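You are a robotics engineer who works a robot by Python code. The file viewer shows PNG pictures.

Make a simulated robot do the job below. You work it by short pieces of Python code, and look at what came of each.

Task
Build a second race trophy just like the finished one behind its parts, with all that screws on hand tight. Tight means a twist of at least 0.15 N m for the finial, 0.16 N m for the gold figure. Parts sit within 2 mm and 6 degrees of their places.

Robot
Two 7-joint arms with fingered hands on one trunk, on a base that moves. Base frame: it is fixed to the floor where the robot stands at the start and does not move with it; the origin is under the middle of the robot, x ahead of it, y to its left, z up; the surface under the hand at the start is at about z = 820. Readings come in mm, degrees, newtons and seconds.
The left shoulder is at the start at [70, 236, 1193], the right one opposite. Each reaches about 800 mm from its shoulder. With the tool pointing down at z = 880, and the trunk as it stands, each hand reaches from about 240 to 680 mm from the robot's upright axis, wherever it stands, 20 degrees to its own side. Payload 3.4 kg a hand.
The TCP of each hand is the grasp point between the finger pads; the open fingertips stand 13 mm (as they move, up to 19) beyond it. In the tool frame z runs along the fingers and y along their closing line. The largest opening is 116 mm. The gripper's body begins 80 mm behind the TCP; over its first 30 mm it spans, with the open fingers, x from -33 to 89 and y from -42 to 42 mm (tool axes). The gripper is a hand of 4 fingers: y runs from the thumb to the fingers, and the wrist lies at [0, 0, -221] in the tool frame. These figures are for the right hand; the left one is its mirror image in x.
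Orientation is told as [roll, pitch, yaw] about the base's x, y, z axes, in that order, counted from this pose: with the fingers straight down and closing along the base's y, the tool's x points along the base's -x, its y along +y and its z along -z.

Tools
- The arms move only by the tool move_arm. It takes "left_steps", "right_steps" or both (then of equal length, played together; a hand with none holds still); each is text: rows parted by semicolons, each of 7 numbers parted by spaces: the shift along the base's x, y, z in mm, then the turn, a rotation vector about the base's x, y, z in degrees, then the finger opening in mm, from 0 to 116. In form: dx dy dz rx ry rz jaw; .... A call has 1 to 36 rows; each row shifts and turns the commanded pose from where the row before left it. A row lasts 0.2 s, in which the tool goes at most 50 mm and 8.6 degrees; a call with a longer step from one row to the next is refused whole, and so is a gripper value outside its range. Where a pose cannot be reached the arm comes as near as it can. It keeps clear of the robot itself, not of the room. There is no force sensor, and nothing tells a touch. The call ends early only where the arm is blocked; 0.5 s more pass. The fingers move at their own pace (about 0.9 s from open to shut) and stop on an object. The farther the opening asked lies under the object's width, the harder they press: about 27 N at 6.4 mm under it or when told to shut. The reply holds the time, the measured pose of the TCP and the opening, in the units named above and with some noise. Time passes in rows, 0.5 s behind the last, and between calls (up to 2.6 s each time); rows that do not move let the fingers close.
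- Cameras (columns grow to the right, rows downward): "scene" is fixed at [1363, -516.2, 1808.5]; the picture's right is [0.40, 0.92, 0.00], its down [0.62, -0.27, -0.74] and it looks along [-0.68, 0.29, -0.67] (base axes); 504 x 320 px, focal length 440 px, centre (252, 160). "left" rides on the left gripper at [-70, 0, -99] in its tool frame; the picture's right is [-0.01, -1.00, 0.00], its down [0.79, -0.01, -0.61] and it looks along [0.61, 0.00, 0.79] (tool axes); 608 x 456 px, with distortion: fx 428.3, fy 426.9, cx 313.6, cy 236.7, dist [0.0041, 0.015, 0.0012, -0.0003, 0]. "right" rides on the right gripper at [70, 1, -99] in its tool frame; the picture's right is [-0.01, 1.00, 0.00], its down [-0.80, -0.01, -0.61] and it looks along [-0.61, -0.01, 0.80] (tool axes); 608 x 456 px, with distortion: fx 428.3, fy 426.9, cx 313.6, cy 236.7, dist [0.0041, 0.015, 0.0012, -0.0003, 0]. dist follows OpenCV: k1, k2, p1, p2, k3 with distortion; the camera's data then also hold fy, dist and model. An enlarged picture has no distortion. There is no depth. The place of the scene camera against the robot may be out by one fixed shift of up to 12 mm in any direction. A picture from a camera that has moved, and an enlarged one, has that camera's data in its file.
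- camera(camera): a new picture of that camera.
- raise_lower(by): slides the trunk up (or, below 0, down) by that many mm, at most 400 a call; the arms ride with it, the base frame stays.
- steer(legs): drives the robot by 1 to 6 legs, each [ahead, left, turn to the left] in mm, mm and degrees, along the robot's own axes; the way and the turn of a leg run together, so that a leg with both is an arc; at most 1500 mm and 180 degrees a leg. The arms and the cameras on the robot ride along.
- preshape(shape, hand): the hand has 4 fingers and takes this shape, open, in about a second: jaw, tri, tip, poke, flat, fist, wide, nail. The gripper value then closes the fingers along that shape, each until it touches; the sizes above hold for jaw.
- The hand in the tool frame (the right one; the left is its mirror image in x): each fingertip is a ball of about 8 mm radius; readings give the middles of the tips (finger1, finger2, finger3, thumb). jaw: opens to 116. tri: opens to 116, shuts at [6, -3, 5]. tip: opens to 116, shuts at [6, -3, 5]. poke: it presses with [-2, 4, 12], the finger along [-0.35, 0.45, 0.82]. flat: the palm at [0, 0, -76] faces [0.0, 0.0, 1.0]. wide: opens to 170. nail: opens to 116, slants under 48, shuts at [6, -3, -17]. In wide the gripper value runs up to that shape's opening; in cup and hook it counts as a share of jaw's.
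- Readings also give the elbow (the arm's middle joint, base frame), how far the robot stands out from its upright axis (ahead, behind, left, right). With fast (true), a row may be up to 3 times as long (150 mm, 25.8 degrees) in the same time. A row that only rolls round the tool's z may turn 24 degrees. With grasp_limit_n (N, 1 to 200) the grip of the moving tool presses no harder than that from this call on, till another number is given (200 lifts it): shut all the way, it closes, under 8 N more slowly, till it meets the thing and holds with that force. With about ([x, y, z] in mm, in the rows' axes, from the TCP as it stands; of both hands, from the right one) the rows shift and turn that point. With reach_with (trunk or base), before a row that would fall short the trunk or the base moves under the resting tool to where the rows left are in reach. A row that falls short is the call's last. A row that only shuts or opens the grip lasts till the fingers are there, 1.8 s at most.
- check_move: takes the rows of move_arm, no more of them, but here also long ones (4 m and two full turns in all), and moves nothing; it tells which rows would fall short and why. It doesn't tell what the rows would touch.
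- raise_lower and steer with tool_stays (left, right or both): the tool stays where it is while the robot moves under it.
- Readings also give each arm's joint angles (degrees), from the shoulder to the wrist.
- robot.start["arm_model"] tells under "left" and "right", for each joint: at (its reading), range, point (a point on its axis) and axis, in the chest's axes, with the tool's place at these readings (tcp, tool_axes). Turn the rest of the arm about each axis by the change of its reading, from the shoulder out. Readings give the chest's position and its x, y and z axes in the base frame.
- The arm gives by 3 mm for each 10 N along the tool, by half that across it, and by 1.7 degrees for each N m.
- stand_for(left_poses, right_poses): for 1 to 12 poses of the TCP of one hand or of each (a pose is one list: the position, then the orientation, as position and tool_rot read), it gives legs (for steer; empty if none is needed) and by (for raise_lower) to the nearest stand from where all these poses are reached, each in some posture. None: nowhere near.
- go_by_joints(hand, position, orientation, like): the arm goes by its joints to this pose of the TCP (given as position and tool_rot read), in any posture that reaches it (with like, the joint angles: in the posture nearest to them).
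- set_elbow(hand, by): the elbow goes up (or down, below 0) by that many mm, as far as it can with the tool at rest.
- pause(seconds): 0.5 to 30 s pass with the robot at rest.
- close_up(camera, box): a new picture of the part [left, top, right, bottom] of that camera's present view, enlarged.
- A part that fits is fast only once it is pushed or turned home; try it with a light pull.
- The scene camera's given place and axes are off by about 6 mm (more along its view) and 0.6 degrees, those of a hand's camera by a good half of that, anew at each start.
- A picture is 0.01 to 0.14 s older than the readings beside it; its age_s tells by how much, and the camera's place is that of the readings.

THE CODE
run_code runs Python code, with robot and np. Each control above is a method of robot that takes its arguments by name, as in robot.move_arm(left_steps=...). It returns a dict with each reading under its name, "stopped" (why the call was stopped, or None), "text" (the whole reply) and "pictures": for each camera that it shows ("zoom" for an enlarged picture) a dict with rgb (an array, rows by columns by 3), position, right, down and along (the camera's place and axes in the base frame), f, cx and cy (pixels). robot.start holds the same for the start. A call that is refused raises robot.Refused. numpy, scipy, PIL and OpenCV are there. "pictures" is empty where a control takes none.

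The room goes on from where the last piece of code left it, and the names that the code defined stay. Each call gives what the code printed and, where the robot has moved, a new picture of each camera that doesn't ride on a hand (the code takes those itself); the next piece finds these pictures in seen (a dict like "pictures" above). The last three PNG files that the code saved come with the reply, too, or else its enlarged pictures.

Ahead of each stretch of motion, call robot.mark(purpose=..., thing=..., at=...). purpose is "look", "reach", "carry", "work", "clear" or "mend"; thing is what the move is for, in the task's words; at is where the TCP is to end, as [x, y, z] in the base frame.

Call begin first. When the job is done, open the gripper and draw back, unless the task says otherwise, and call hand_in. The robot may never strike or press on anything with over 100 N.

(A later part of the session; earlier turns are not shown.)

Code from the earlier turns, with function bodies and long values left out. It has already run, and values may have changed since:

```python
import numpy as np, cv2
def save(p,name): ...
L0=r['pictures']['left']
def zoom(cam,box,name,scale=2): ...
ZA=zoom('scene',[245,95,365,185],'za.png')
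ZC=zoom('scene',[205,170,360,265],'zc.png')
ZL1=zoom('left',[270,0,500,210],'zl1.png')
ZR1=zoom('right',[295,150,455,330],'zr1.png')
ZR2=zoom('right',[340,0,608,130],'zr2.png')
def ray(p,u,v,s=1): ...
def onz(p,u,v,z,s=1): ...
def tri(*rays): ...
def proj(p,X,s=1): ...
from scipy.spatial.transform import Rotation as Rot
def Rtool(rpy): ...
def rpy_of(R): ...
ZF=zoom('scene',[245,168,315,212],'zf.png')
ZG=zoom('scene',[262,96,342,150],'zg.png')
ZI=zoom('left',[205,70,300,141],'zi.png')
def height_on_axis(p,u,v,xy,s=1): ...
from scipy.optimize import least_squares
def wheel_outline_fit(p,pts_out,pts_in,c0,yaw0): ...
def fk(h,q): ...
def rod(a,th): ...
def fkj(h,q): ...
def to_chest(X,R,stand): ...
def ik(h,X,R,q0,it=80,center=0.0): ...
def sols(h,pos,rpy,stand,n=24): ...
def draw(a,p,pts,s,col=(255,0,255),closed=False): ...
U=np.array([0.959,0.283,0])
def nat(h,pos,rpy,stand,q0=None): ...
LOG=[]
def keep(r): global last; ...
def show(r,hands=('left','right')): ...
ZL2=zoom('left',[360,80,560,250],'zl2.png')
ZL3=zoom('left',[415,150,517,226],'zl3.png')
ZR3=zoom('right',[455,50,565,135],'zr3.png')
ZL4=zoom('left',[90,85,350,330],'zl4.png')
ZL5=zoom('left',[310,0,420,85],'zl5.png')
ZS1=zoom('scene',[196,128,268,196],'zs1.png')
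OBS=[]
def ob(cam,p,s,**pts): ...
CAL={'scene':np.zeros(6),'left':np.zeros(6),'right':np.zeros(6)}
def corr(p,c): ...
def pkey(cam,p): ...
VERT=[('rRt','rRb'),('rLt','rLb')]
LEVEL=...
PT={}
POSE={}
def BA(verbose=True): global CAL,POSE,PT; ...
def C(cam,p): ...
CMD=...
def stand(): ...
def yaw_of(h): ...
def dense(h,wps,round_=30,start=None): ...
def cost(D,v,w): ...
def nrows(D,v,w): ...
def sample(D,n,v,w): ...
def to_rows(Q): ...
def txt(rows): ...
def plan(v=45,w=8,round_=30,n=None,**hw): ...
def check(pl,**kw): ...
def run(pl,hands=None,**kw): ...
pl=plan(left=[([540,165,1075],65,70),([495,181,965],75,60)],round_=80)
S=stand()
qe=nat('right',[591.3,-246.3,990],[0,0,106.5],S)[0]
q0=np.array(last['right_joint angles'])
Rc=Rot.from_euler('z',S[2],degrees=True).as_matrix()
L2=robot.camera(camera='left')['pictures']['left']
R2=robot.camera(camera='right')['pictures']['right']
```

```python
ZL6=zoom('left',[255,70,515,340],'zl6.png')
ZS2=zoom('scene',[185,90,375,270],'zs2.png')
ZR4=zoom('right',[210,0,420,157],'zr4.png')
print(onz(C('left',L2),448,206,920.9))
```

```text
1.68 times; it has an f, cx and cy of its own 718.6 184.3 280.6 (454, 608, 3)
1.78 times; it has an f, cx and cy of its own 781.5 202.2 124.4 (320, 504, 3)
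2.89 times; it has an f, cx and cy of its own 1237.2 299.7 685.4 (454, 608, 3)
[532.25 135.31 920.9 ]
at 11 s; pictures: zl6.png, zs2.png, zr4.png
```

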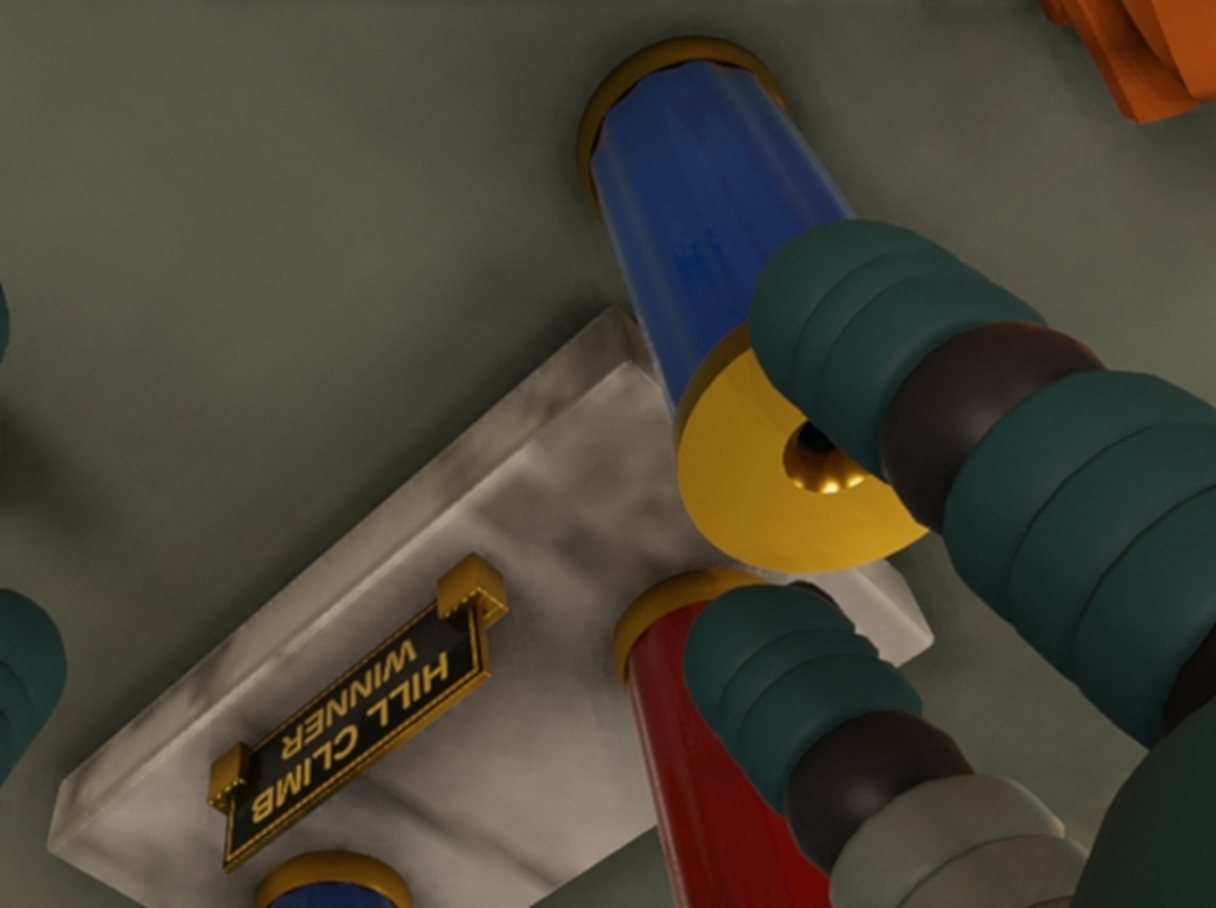

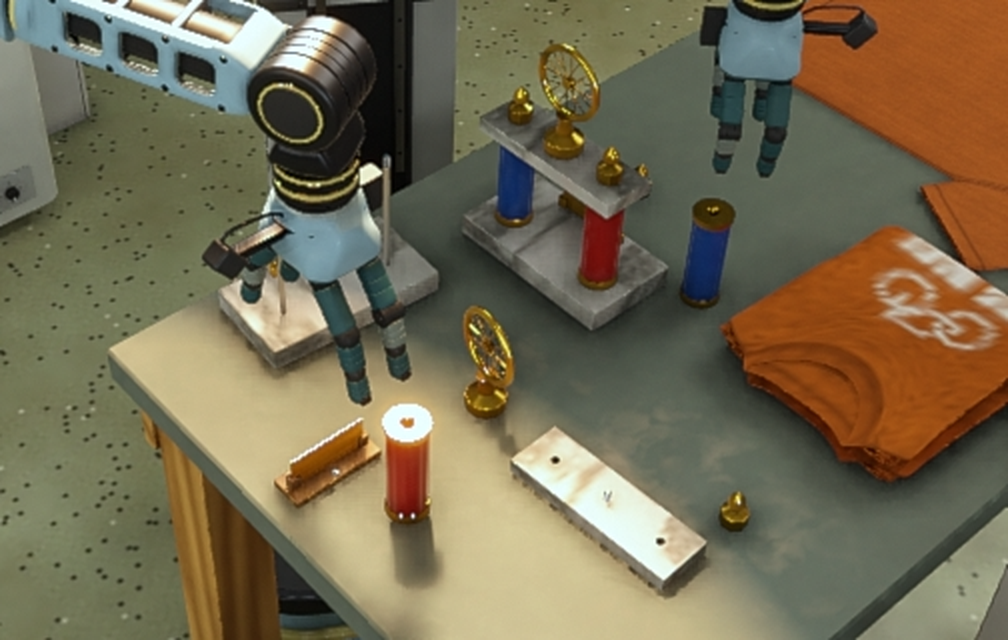

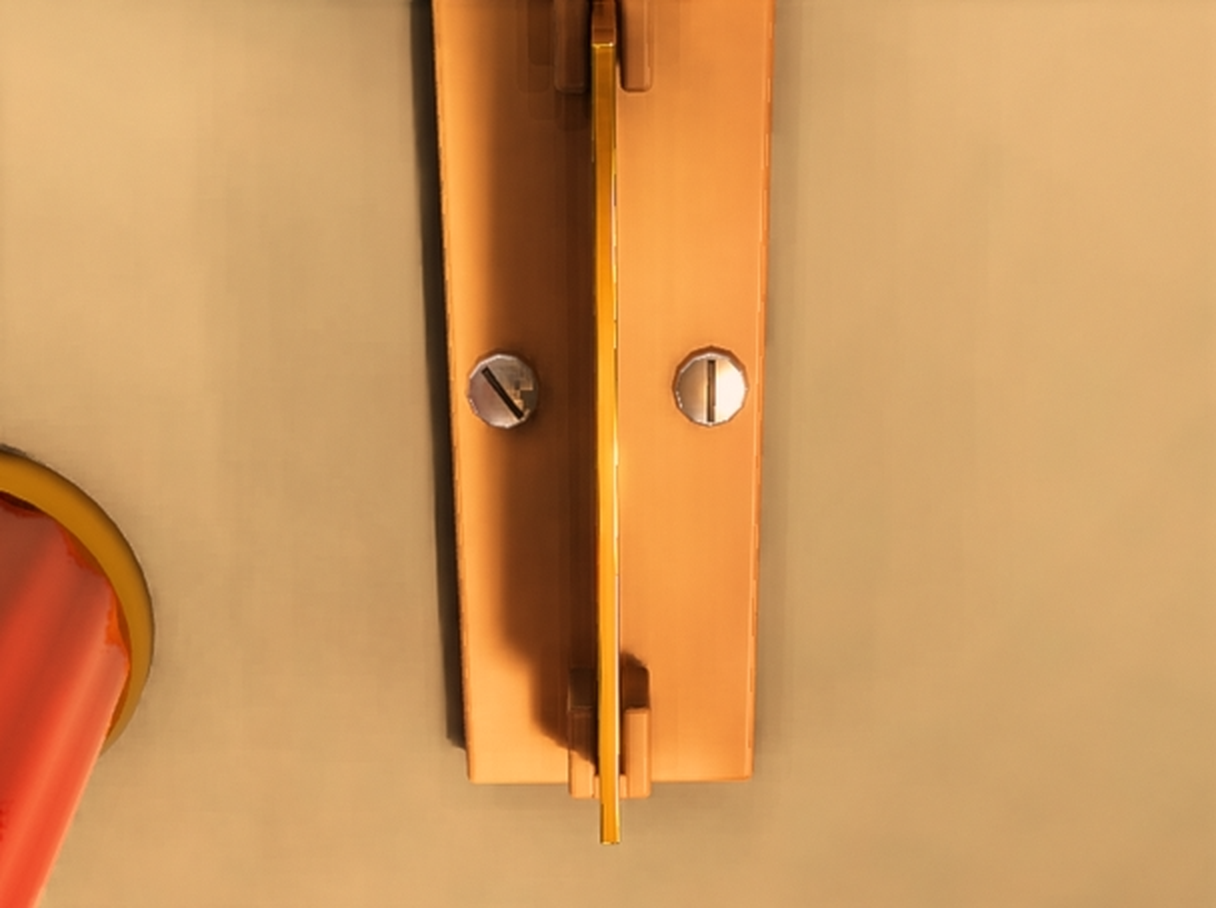

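```python
ZR5=zoom('right',[100,120,340,300],'zr5.png')
ZR6=zoom('right',[280,100,560,400],'zr6.png')
ZS3=zoom('scene',[300,125,380,185],'zs3.png')
```

```text
2.52 times; it has an f, cx and cy of its own 1077.4 538.7 294.5 (454, 608, 3)
1.51 times; it has an f, cx and cy of its own 647.4 143.5 207.3 (454, 608, 3)
5.33 times; it has an f, cx and cy of its own 2344.5 -217.3 186.7 (320, 504, 3)
at 11 s; pictures: zr5.png, zr6.png, zs3.png
```

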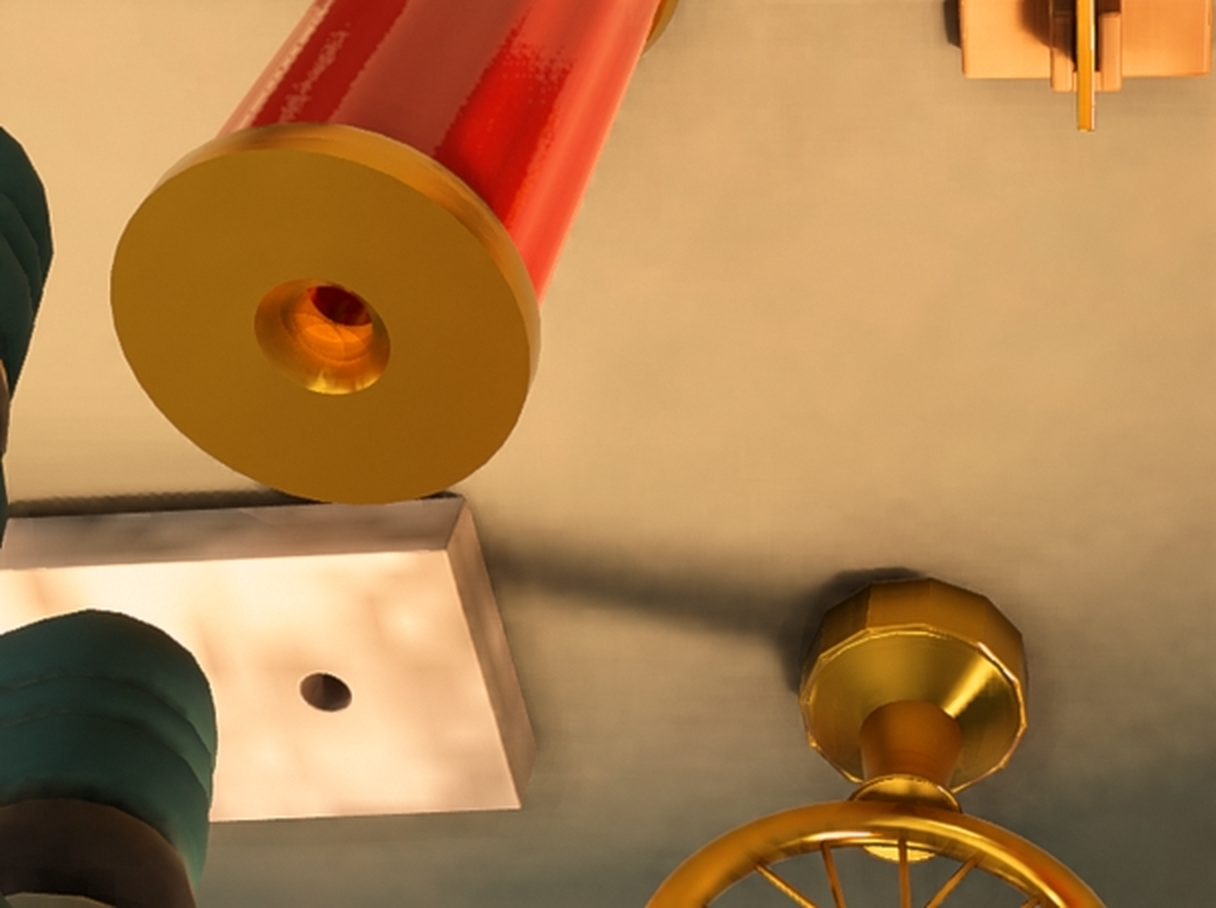

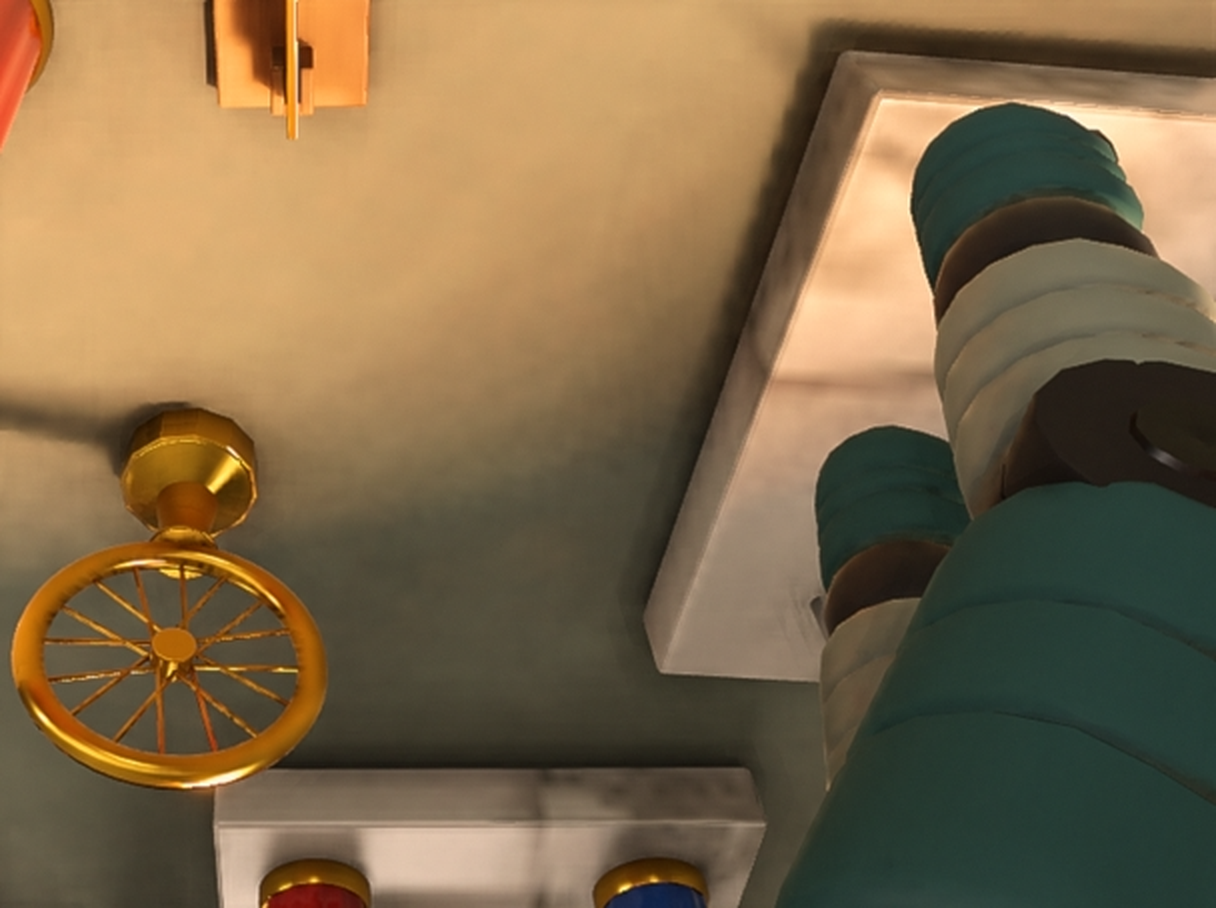

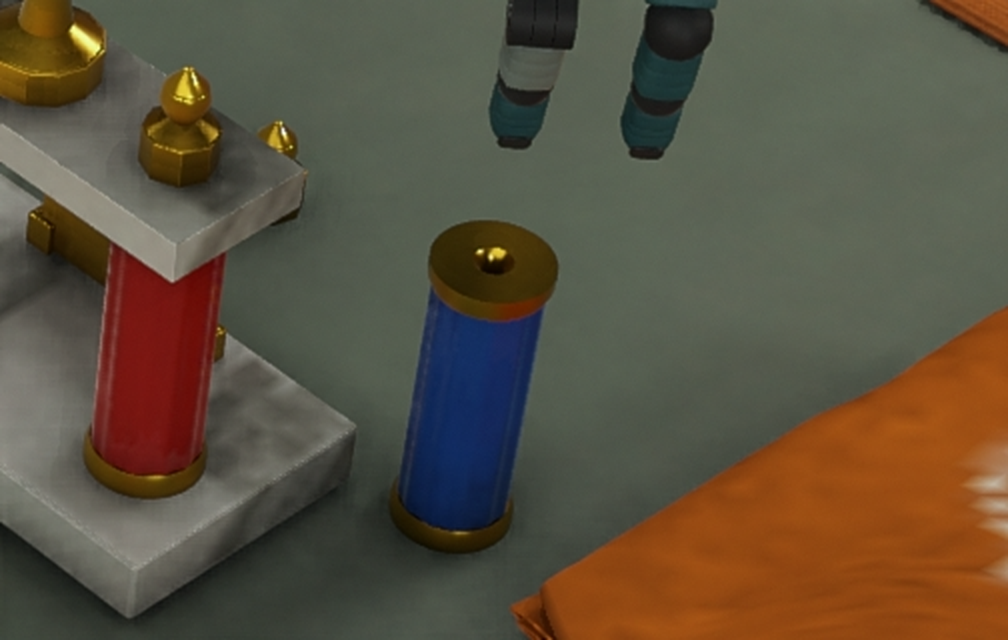

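```python
ob('right',ZR4,2,npR=(603.5,44),npL=(610,843))
ob('right',ZR5,2,redT=(322,336),tp1=(445,549),tp2=(520,808),h1=(325.5,692),figF=(913,710))
ob('right',ZR6,2,bBR=(880,93),bBL=(661,673),mbFB=(216,826),mbNB=(766,824))
ob('scene',ZC,2,tp2=(582,272),h1=(582,332),h2=(774,481),tp3=(859,484),tp4=(779,553))
OBS[:]=[o for o in OBS if not(o[0]=='scene' and o[2] in('mbFB','mbFF'))]
ob('scene',ZS3,2,blu2=(494,260.5),mbFB=(133,568),mbFF=(356,427))
ob('left',ZL6,2,blu2=(826,453),mbFF=(628,361),mbNF=(48,850))
ob('left',L2,1,f1t=(174,218))
LEVEL+= [['tp1','tp2','tp3','tp4','h1','h2'],['blu2','redT'],['mbNF','mbFF']]
BA()
c=C('right',ZR5); print('cap dia',np.linalg.norm(onz(c,112,290,PT['redT'][2],2)-PT['redT'])*2,'mouth',np.linalg.norm(onz(c,255,325,PT['redT'][2],2)-PT['redT'])*2,'top hole',np.linalg.norm(onz(c,300,690,PT['h1'][2],2)-onz(c,351,694,PT['h1'][2],2)))
npc=(PT['npR']+PT['npL'])/2; d=PT['npL']-PT['npR']; print(npc,np.linalg.norm(d),np.degrees(np.arctan2(d[1],d[0])))
print({k:v.round(2) for k,v in POSE.items()})
```

```text
big scene f1t [-0.21  1.22]
  big scene mbNB [ 0.42 -1.26]
  big left bBL [-0.69 -0.88]
scene [ 1.74  4.61  1.18 -0.17  0.02 -0.04] +- [3.15 3.31 3.45 0.13 0.13 0.1 ]
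left [ 0.62 -2.21 -2.45  0.37 -0.07  0.61] +- [1.05 1.71 2.14 0.15 0.13 0.13]
right [-0.57 -1.51 -4.94 -0.12 -0.18 -0.32] +- [0.87 1.56 2.03 0.09 0.13 0.13]
{'bBL': [436.3, -79.9, 843.1], 'bBR': [471.3, -248.4, 842.9], 'bFL': [344.6, -99.6, 843.0], 'bFR': [380.8, -268.6, 843.1], 'blu2': [534.4, 135.7, 919.7], 'bluT': [491.2, 181.2, 919.8], 'cL': [367.8, -147.3, 856.1], 'cR': [382.4, -213.6, 856.1], 'f1t': [385.9, 158.2, 850.9], 'figF': [577.5, -99.2, 830.6], 'h1': [665.4, -79.3, 832.5], 'h2': [768.8, -42.9, 832.5], 'mbFB': [538.1, 23.7, 842.8], 'mbFF': [511.4, 114.1, 842.8], 'mbNB': [374.1, -25.6, 842.8], 'mbNF': [345.0, 63.6, 842.8], 'mfF': [498.5, 48.5, 990.7], 'mfN': [393.0, 17.2, 990.7], 'mtFB': [530.4, 30.1, 956.7], 'mtFF': [514.9, 80.1, 956.6], 'mtNB': [376.8, -14.4, 956.7], 'npL': [582.6, -213.3, 857.5], 'npR': [603.1, -281.8, 857.5], 'rLb': [408.5, -117.8, 843.2], 'rLt': [408.5, -117.8, 968.3], 'rRb': [430.4, -225.3, 843.1], 'rRt': [430.3, -225.3, 968.3], 'redT': [650.9, -203.2, 919.7], 'tp1': [650.5, -112.0, 832.5], 'tp2': [633.6, -63.1, 832.5], 'tp3': [784.2, -11.0, 832.5], 'tp4': [801.2, -59.5, 832.5]}
cost 42.47949754919934 94
cap dia 36.262261059052484 mouth 11.701904149261981 top hole 7.727005807261262
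[ 592.84 -247.51  857.49] 71.50206337009067 106.5890647651939
{('left', (np.float64(531.0), np.float64(242.0), np.float64(1064.4))): array([-0.1 ,  0.15, -0.47, -0.02, -0.01, -0.04]), ('left', (np.float64(536.0), np.float64(94.9), np.float64(1242.6))): array([ 0.08, -0.19,  0.26,  0.01, -0.01,  0.  ]), ('left', (np.float64(672.9), np.float64(-70.4), np.float64(1293.0))): array([ 0.06, -0.12,  0.1 ,  0.03,  0.02,  0.08]), ('right', (np.float64(356.9), np.float64(-288.3), np.float64(1205.3))): array([-0.5 , -0.42, -0.25,  0.02, -0.03, -0.09]), ('right', (np.float64(399.1), np.float64(-396.3), np.float64(1254.7))): array([ 0.52,  0.38, -0.03, -0.03,  0.05,  0.03]), ('right', (np.float64(611.7), np.float64(-313.4), np.float64(1083.4))): array([-0.06, -0.07,  0.12,  0.01, -0.03,  0.03])}
at 11 s; pictures: none, as the robot has not moved
```

```python
def toolpose(h,r=None):
    r=r or last; return np.array(r[h+'_position'],float),Rtool(r[h+'_tool_rot'])
def on_tool_plane(h,p,u,v,axis,val,s=1,r=None):
    P,R=toolpose(h,r); o,d=ray(p,u,v,s); o=R.T@(o-P); d=R.T@d; return o+d*(val-o[axis])/d[axis]
cl=C('left',L2); cr=C('right',R2)
for nm,uv in dict(tip=(176,166),j3=(134,193),mid=(85,228),knuckle=(18,262),tipR=(457,165),j3R=(503,194)).items(): print('L',nm,on_tool_plane('left',cl,*uv,0,-19))
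for nm,uv in dict(tip=(80,165),j3=(68,195),kn=(25,268),tipR=(550,163),knR=(598,262)).items(): print('R',nm,on_tool_plane('right',cr,*uv,0,19))
ZH4=zoom('scene',[185,120,275,210],'zh4.png')
ZH5=zoom('scene',[310,75,400,150],'zh5.png')
```

```text
L tip [-19.    36.87   4.52]
L j3 [-19.    43.6   -9.65]
L mid [-19.    49.38 -24.36]
L knuckle [-19.    57.58 -35.73]
L tipR [-19.   -39.83   4.61]
L j3R [-19.   -46.91 -10.68]
R tip [ 19.   -67.32   4.9 ]
R j3 [ 19.   -63.32 -10.84]
R kn [ 19.   -59.06 -38.04]
R tipR [19.  62.1  5.2]
R knR [ 19.    53.67 -36.36]
3.56 times; it has an f, cx and cy of its own 1563.0 330.2 142.2 (320, 504, 3)
4.27 times; it has an f, cx and cy of its own 1875.6 -187.5 362.7 (320, 504, 3)
at 11 s; pictures: zh4.png, zh5.png
```

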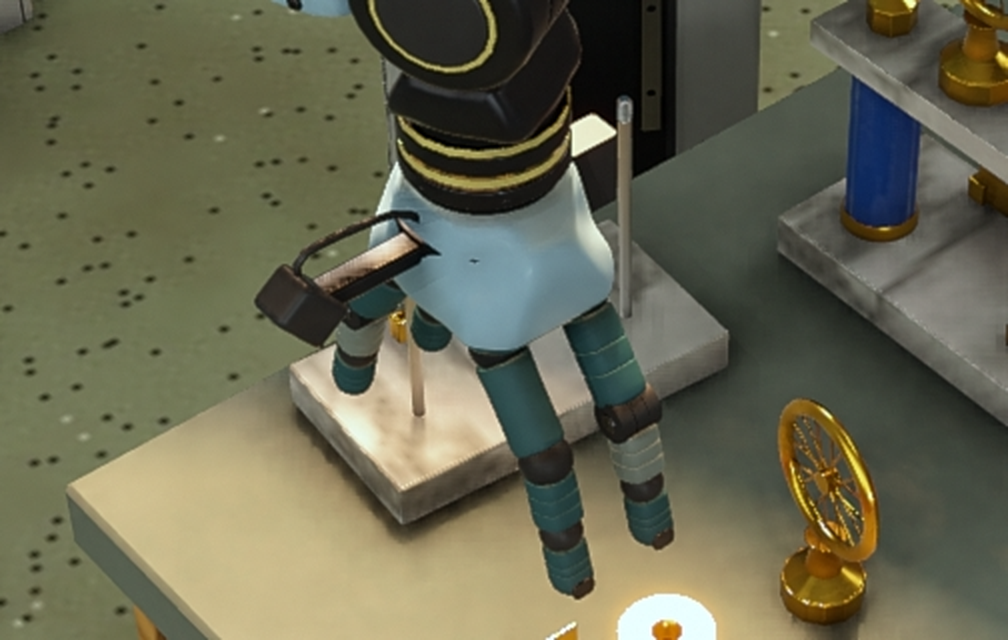

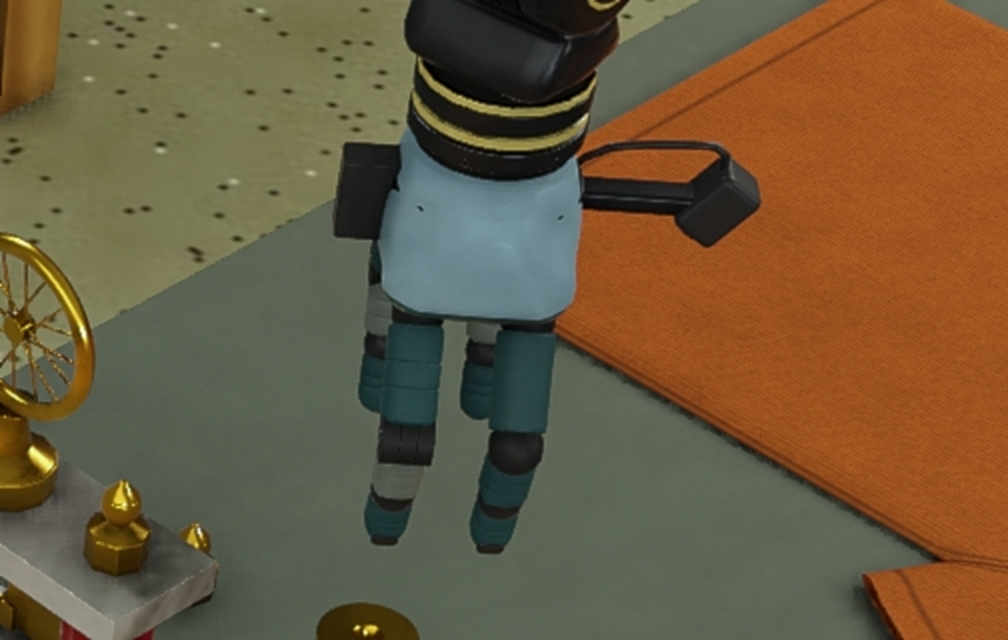

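```python
def tgt(h,p):   # target in measured frame -> commanded frame (uses running offset)
    return np.array(p,float)-OFF[h]
OFF={'left':np.array([1.1,-0.3,0.]),'right':np.array([-0.6,0.1,0.1])}
pl=plan(v=35,left=[(tgt('left',[534.4,135.7,958]),0,50),(tgt('left',[534.4,135.7,903]),0,44)],right=[(tgt('right',[650.9,-203.2,958]),0,50),(tgt('right',[650.9,-203.2,903]),0,44)],round_=22)
r=check(pl)
if 'fall short' not in r['text']:
    robot.mark(purpose='reach',thing='red column and blue column',at=[651,-203,903])
    run(pl)
    L3=robot.camera(camera='left')['pictures']['left']; save(L3,'l3.png')
    R3=robot.camera(camera='right')['pictures']['right']; save(R3,'r3.png')
```

```text
{'left': 6, 'right': 6} every row is in reach
left fingertips at the last pose, as now bent (base frame): [[509.0, 172.0, 898.0], [490.0, 139.0, 898.0], [556.0, 101.0, 898.0], [575.0, 134.0, 898.0]]
right fingertips at the last pose, as now bent (base frame): [[594.0, -240.0, 898.0], [583.0, -204.0, 898.0], [709.0, -166.0, 898.0], [720.0, -203.0, 898.0]]
t 13.2 stopped: None | base [129.8, -20.8, -14.9] chest [134.5, -24.4, 1240.4]
  left [532.0, 135.8, 903.5] [0.1, 0.1, 60.1] open 43.7 q [83.7, 73.8, -107.7, 130.1, -107.2, 73.2, 44.1] 
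     tips [[-18.7, 30.8, 5.0], [18.9, 29.9, 5.2], [18.6, -30.4, 5.6], [-18.5, -29.9, 4.9]]
  right [652.5, -202.1, 900.7] [0.4, 0.0, 106.6] open 44.2 q [81.7, 9.1, -99.5, 59.9, -91.7, 76.7, 20.1] 
     tips [[18.9, 30.3, 4.3], [-18.6, 30.3, 4.0], [-18.7, -30.0, 4.1], [18.7, -29.2, 4.6]]
   cmd left [533.3 136.  903. ] [ 0.  0. 60.] meas-cmd [-1.3 -0.2  0.5]
   cmd right [ 651.5 -203.3  902.9] [  0.    0.  106.5] meas-cmd [ 1.   1.2 -2.2]
at 13 s; pictures: scene, l3.png, r3.png
```

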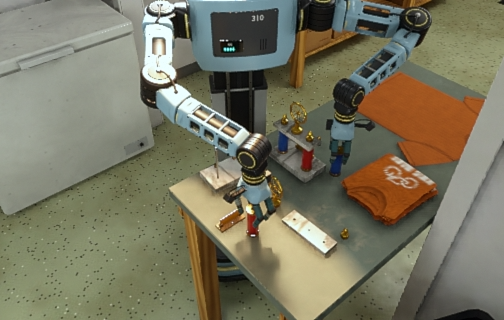

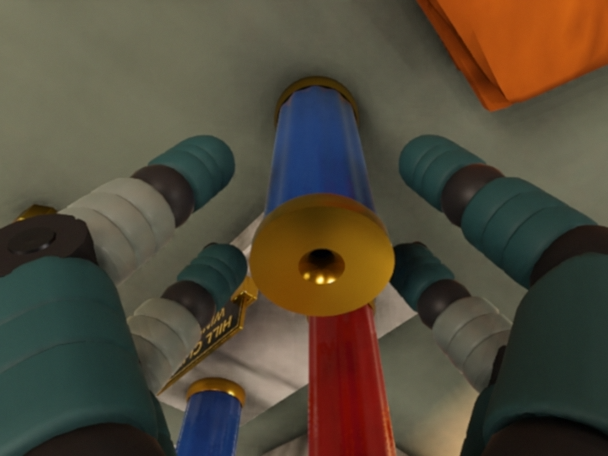

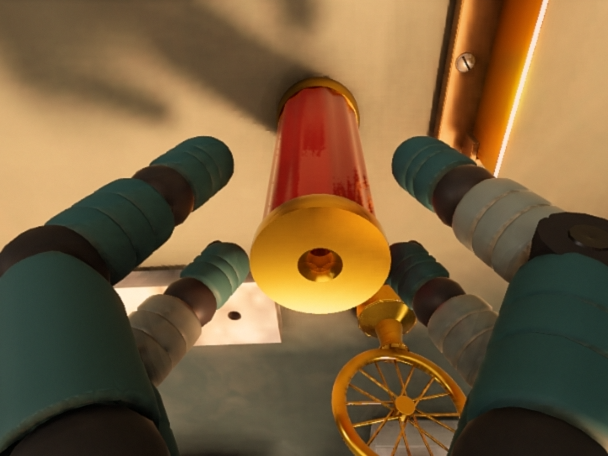

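```python
CMD['right']['R']=Rtool([0.4,0,106.6])
ob('left',L3,1,blu2=(322,267)); ob('right',R3,1,redT=(320.3,265),h1=(234.5,316),tp2=(281,342.5))
def intool(h,X,r=None):
    P,R=toolpose(h,r); return R.T@(np.array(X)-P)
print(intool('left',onz(C('left',L3),322,267,919.7)),intool('right',onz(C('right',R3),320.3,265,919.7)))
def grip(limit=None,n=1,**hj):
    kw={} if limit is None else dict(grasp_limit_n=limit)
    return run({h:np.array([[0,0,0,0,0,0,j]]*n,float) for h,j in hj.items()},**kw)
robot.mark(purpose='reach',thing='red column and blue column',at=[651,-203,903])
grip(15,left=0,right=0)
L4=robot.camera(camera='left')['pictures']['left']; save(L4,'l4.png')
R4=robot.camera(camera='right')['pictures']['right']; save(R4,'r4.png')
```

```text
[ -1.18  -3.22 -16.21] [  0.85   1.28 -18.99]
t 15.1 stopped: None | base [129.8, -20.8, -14.9] chest [134.5, -24.4, 1240.4]
  left [531.9, 135.7, 903.5] [0.1, 0.1, 60.1] open 12.3 q [83.7, 73.8, -107.7, 130.1, -107.3, 73.2, 44.1] 
     tips [[-18.5, 11.9, 4.7], [18.9, 12.0, 3.7], [18.8, -12.8, 3.6], [-19.5, -11.1, 2.8]]
  right [652.4, -202.0, 900.7] [0.4, 0.0, 106.6] open 11.2 q [81.7, 9.1, -99.5, 59.9, -91.7, 76.7, 20.1] 
     tips [[18.8, 12.6, 4.4], [-19.2, 13.0, 4.0], [-18.4, -12.6, 3.5], [18.7, -10.4, 3.8]]
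   cmd left [533.3 136.  903. ] [ 0.  0. 60.] meas-cmd [-1.4 -0.3  0.5]
   cmd right [ 651.5 -203.3  902.9] [  0.4   0.  106.6] meas-cmd [ 0.9  1.3 -2.2]
at 15 s; pictures: scene, l4.png, r4.png
```

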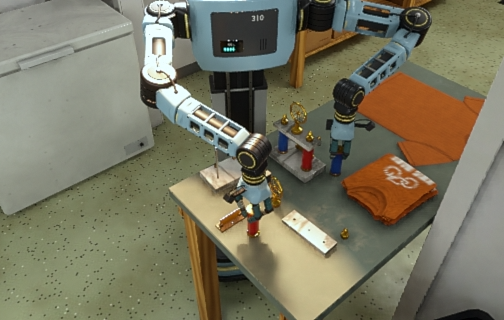

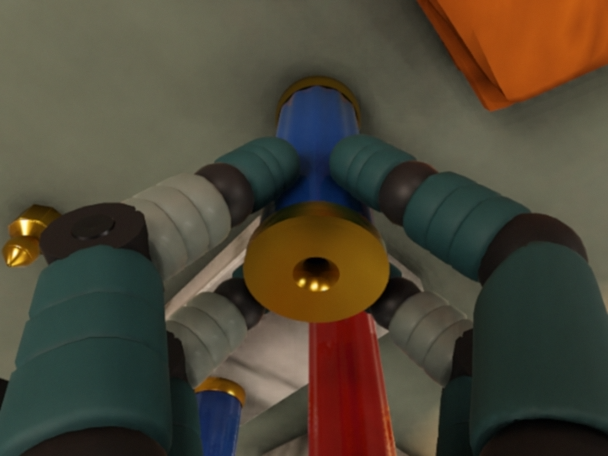

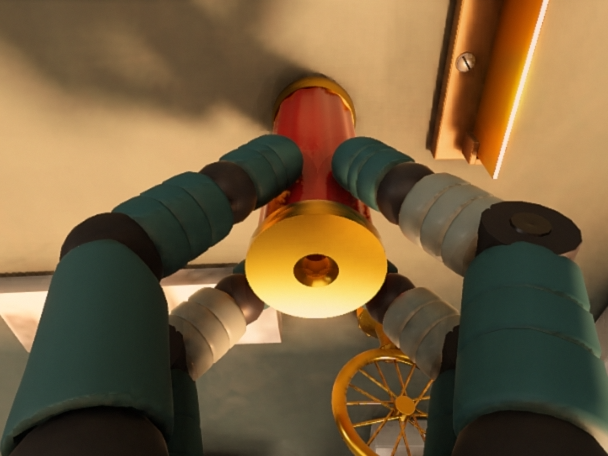

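```python
def turn_to(h,rpy):  # total rotation vector from commanded pose to rpy (shortest)
    return Rot.from_matrix(Rtool(rpy)@CMD[h]['R'].T).as_rotvec(degrees=True)
OFF={'left':np.array([0.,0,0]),'right':np.array([0.,0.5,-0.7])}
pL=CMD['left']['p']; pR=CMD['right']['p']; tR=turn_to('right',[0,0,102])
pl=plan(v=42,left=[(pL+[2,2,60],0,0),([575,110,1010],-6,0),([578,70,1040],-10,0)],right=[(pR+[0,0,70],0,0),([520,-160,1085],tR*0.7,0),(tgt('right',[408.5,-117.8,1080]),tR,0)],round_=50)
r=check(pl)
if 'fall short' not in r['text']:
    robot.mark(purpose='carry',thing='red column',at=[408,-118,1080])
    run(pl)
    L5=robot.camera(camera='left')['pictures']['left']; save(L5,'l5.png')
    R5=robot.camera(camera='right')['pictures']['right']; save(R5,'r5.png')
    ZS4=zoom('scene',[215,85,285,175],'zs4.png')
```

```text
{'left': 11, 'right': 11} every row is in reach
left fingertips at the last pose, as now bent (base frame): [[580.0, 93.0, 1036.0], [555.0, 63.0, 1035.0], [575.0, 47.0, 1035.0], [598.0, 78.0, 1036.0]]
right fingertips at the last pose, as now bent (base frame): [[400.0, -139.0, 1076.0], [392.0, -102.0, 1076.0], [416.0, -97.0, 1077.0], [423.0, -135.0, 1077.0]]
t 17.9 stopped: None | base [129.8, -20.8, -14.9] chest [134.4, -24.8, 1244.5]
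  left [577.3, 70.5, 1040.0] [0.0, -0.1, 50.2] open 12.3 q [95.5, 60.1, -92.8, 121.2, -86.7, 90.2, 36.1] 
     tips [[-18.5, 11.9, 4.7], [18.9, 12.0, 3.7], [19.0, -11.8, 3.7], [-19.5, -11.1, 2.8]]
  right [409.6, -118.2, 1081.1] [-0.6, 0.0, 102.1] open 11.7 q [102.3, 24.4, -88.0, 126.6, -77.5, 88.8, 75.4] 
     tips [[19.0, 12.1, 3.6], [-18.5, 12.0, 3.8], [-18.4, -12.6, 3.5], [19.5, -11.1, 3.3]]
   cmd left [ 578.   70. 1040.] [ 0.  0. 50.] meas-cmd [-0.7  0.5  0. ]
   cmd right [ 408.5 -118.3 1080.7] [  0.   0. 102.] meas-cmd [1.1 0.1 0.4]
3.56 times; it has an f, cx and cy of its own 1563.0 259.1 266.7 (320, 504, 3)
at 18 s; pictures: scene, l5.png, r5.png, zs4.png
```

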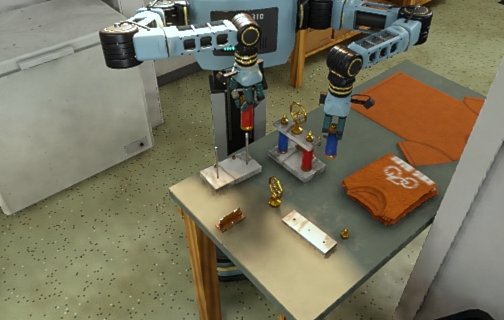

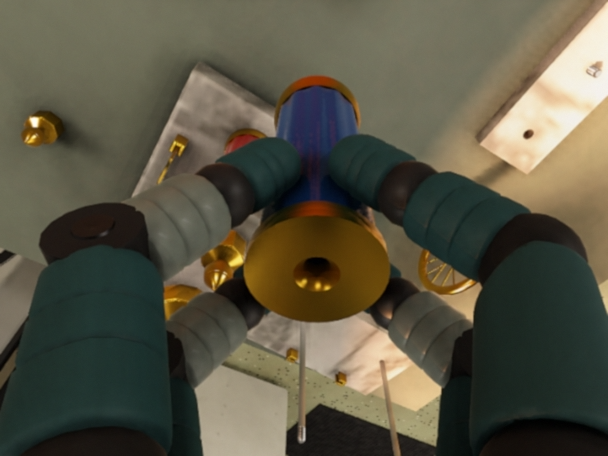

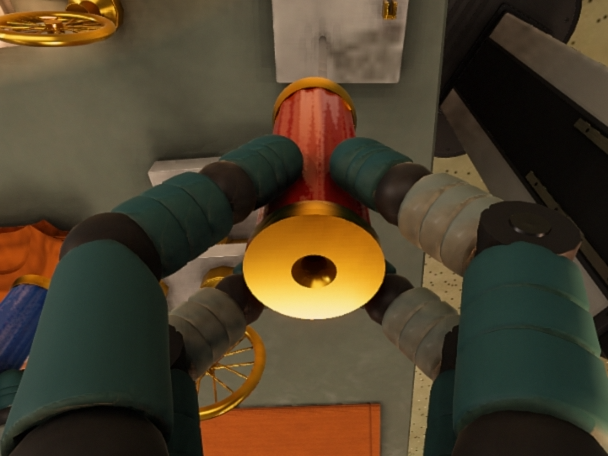

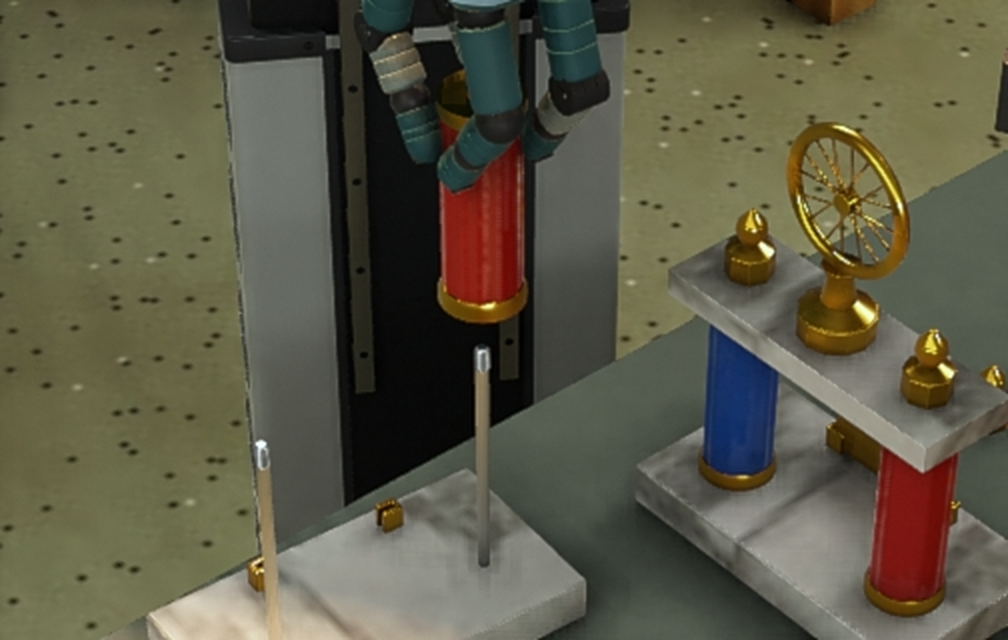

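```python
def fkw(h,r):
    x,R,J,P=fkj(h,np.array(r[h+'_joint angles'])); A=np.array(r['chest axes']).T
    return A@x+np.array(r['chest position']),A@R
for r in LOG:
    for h in ('right',):
        x,R=fkw(h,r); print(r['clock'],h,(x-np.array(r[h+'_position'])).round(1),rpy_of(R).round(2),r[h+'_tool_rot'],np.array(r['chest axes'])[2])
ZR7=zoom('right',[255,0,415,135],'zr7.png')
ZS5=zoom('scene',[228,108,268,168],'zs5.png')
ZL7=zoom('left',[240,335,420,456],'zl7.png')
```

```text
1.3 right [-2.6  0.1  1.9] [ 0.   -0.07  0.02] [0.1, 0.0, -0.1] [ 0. -0.  1.]
3.5 right [-2.5  2.2  1.1] [ -0.02  -0.06 -15.  ] [0.1, 0.2, -14.9] [ 0. -0.  1.]
6.9 right [-2.4  1.5  2.6] [ -0.01  -0.05 -14.94] [0.1, 0.2, -14.9] [ 0. -0.  1.]
11.2 right [0.1 1.6 1. ] [  0.2    0.07 106.61] [0.4, 0.0, 106.6] [0. 0. 1.]
13.2 right [-3.6  1.   2.8] [  0.2    0.06 106.58] [0.4, 0.0, 106.6] [0. 0. 1.]
15.1 right [-3.5  0.9  2.8] [  0.2    0.06 106.58] [0.4, 0.0, 106.6] [0. 0. 1.]
17.9 right [-2.9  1.3 -0. ] [ -0.71   0.08 101.9 ] [-0.6, 0.0, 102.1] [0. 0. 1.]
3.36 times; it has an f, cx and cy of its own 1439.0 232.1 797.3 (454, 608, 3)
5.33 times; it has an f, cx and cy of its own 2344.5 273.3 277.3 (320, 504, 3)
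3.38 times; it has an f, cx and cy of its own 1448.4 248.5 -309.9 (454, 608, 3)
at 18 s; pictures: zr7.png, zs5.png, zl7.png
```

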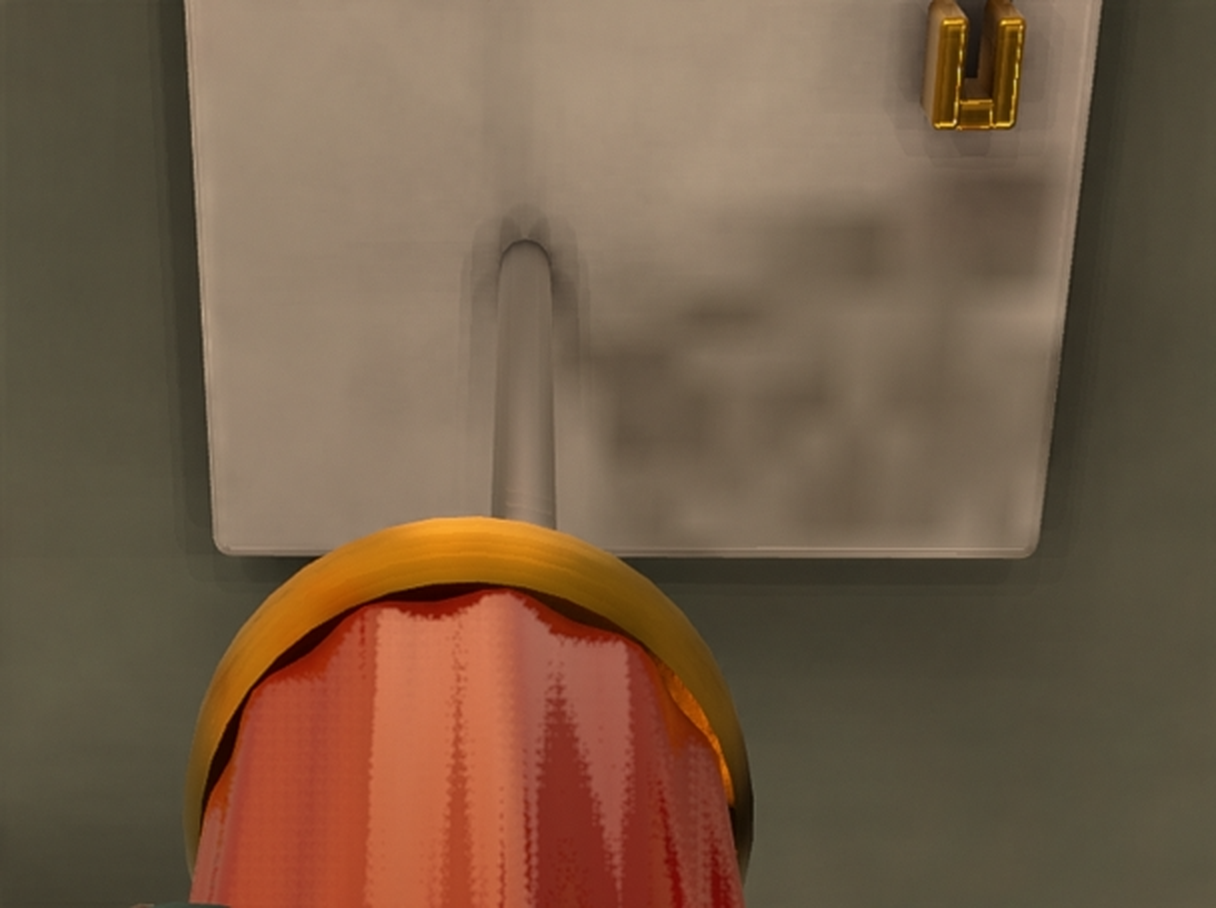

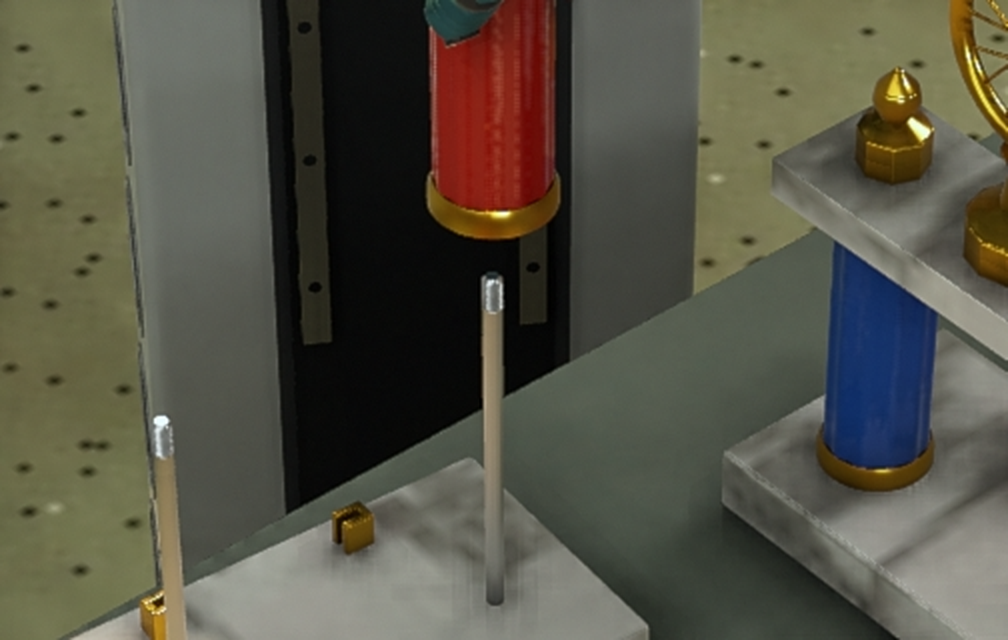

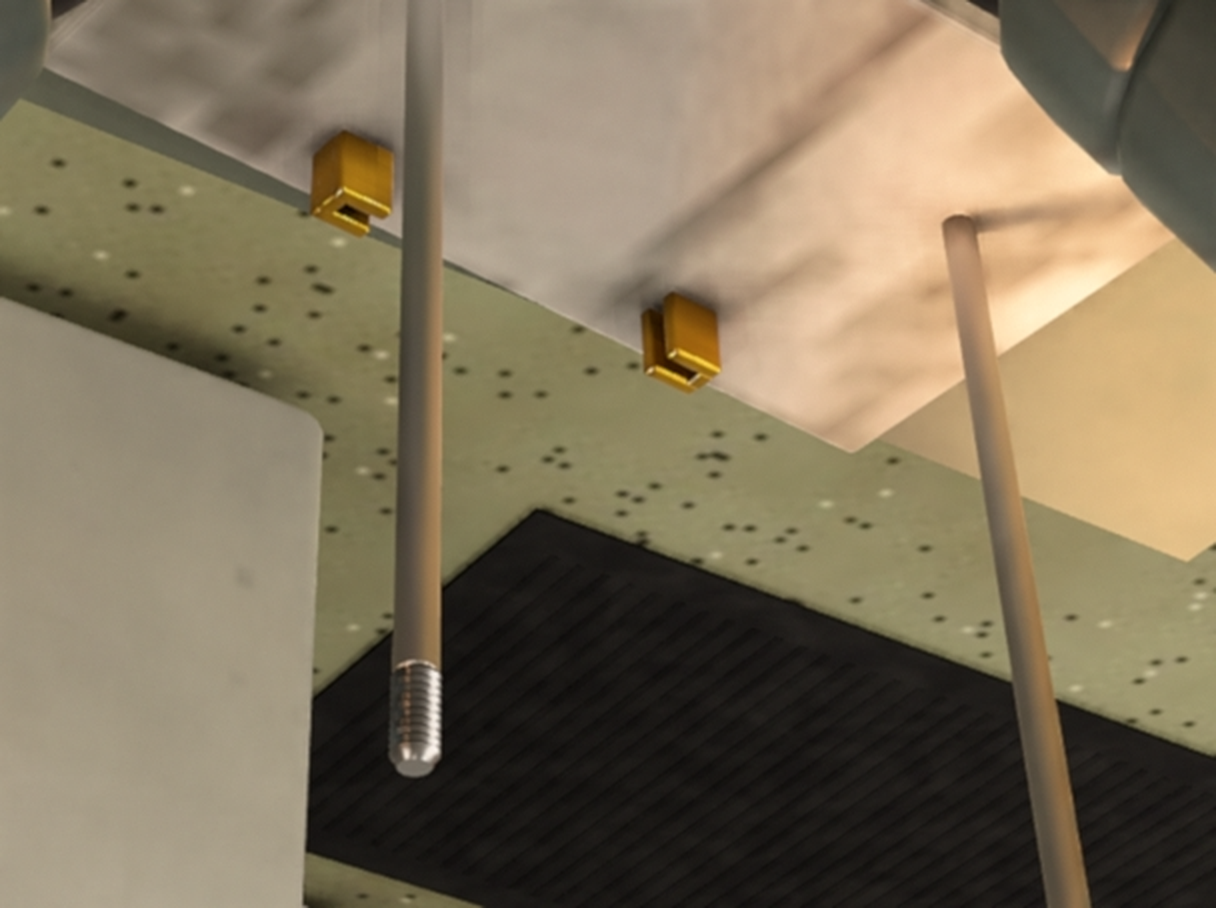

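```python
ob('right',ZR7,2,rLb=(525,264),bBL=(214,556),bFL=(1038,559),cL=(977,60))
ob('left',ZL7,2,rLt=(415,765),rRb=(960,223),bFR=(852,452),cL=(352,210),cR=(680,370))
ob('left',L5,1,h1=(528.5,134),tp2=(528,173.5),tp1=(479.5,143.5),f1t=(25,139))
ob('scene',ZS5,2,rLt=(491.5,276),rLb=(495.5,599),rRt=(161,420))
import inspect
src=inspect.getsource(BA) if False else None
BA(False)
print({n:PT[n].round(1).tolist() for n in ('rLt','rRt','rLb','cL','cR','npL','npR')})
ZR8=zoom('right',[225,185,405,330],'zr8.png')
```

```text
scene [ 2.7   6.48  0.74 -0.07 -0.01  0.  ] +- [2.78 3.11 2.95 0.12 0.12 0.09]
left [-0.82 -2.33 -2.51  0.28  0.04  0.62] +- [0.89 1.6  2.03 0.11 0.11 0.11]
right [-0.71 -1.14 -4.68 -0.03 -0.14 -0.27] +- [0.74 1.52 1.97 0.09 0.12 0.11]
{'rLt': [408.4, -117.4, 968.8], 'rRt': [430.4, -225.0, 968.8], 'rLb': [408.4, -117.3, 843.6], 'cL': [367.6, -147.2, 855.5], 'cR': [381.5, -213.6, 855.5], 'npL': [582.7, -212.8, 857.6], 'npR': [603.0, -281.4, 857.6]}
3.13 times; it has an f, cx and cy of its own 1339.0 299.4 162.1 (454, 608, 3)
at 18 s; pictures: zr8.png
```

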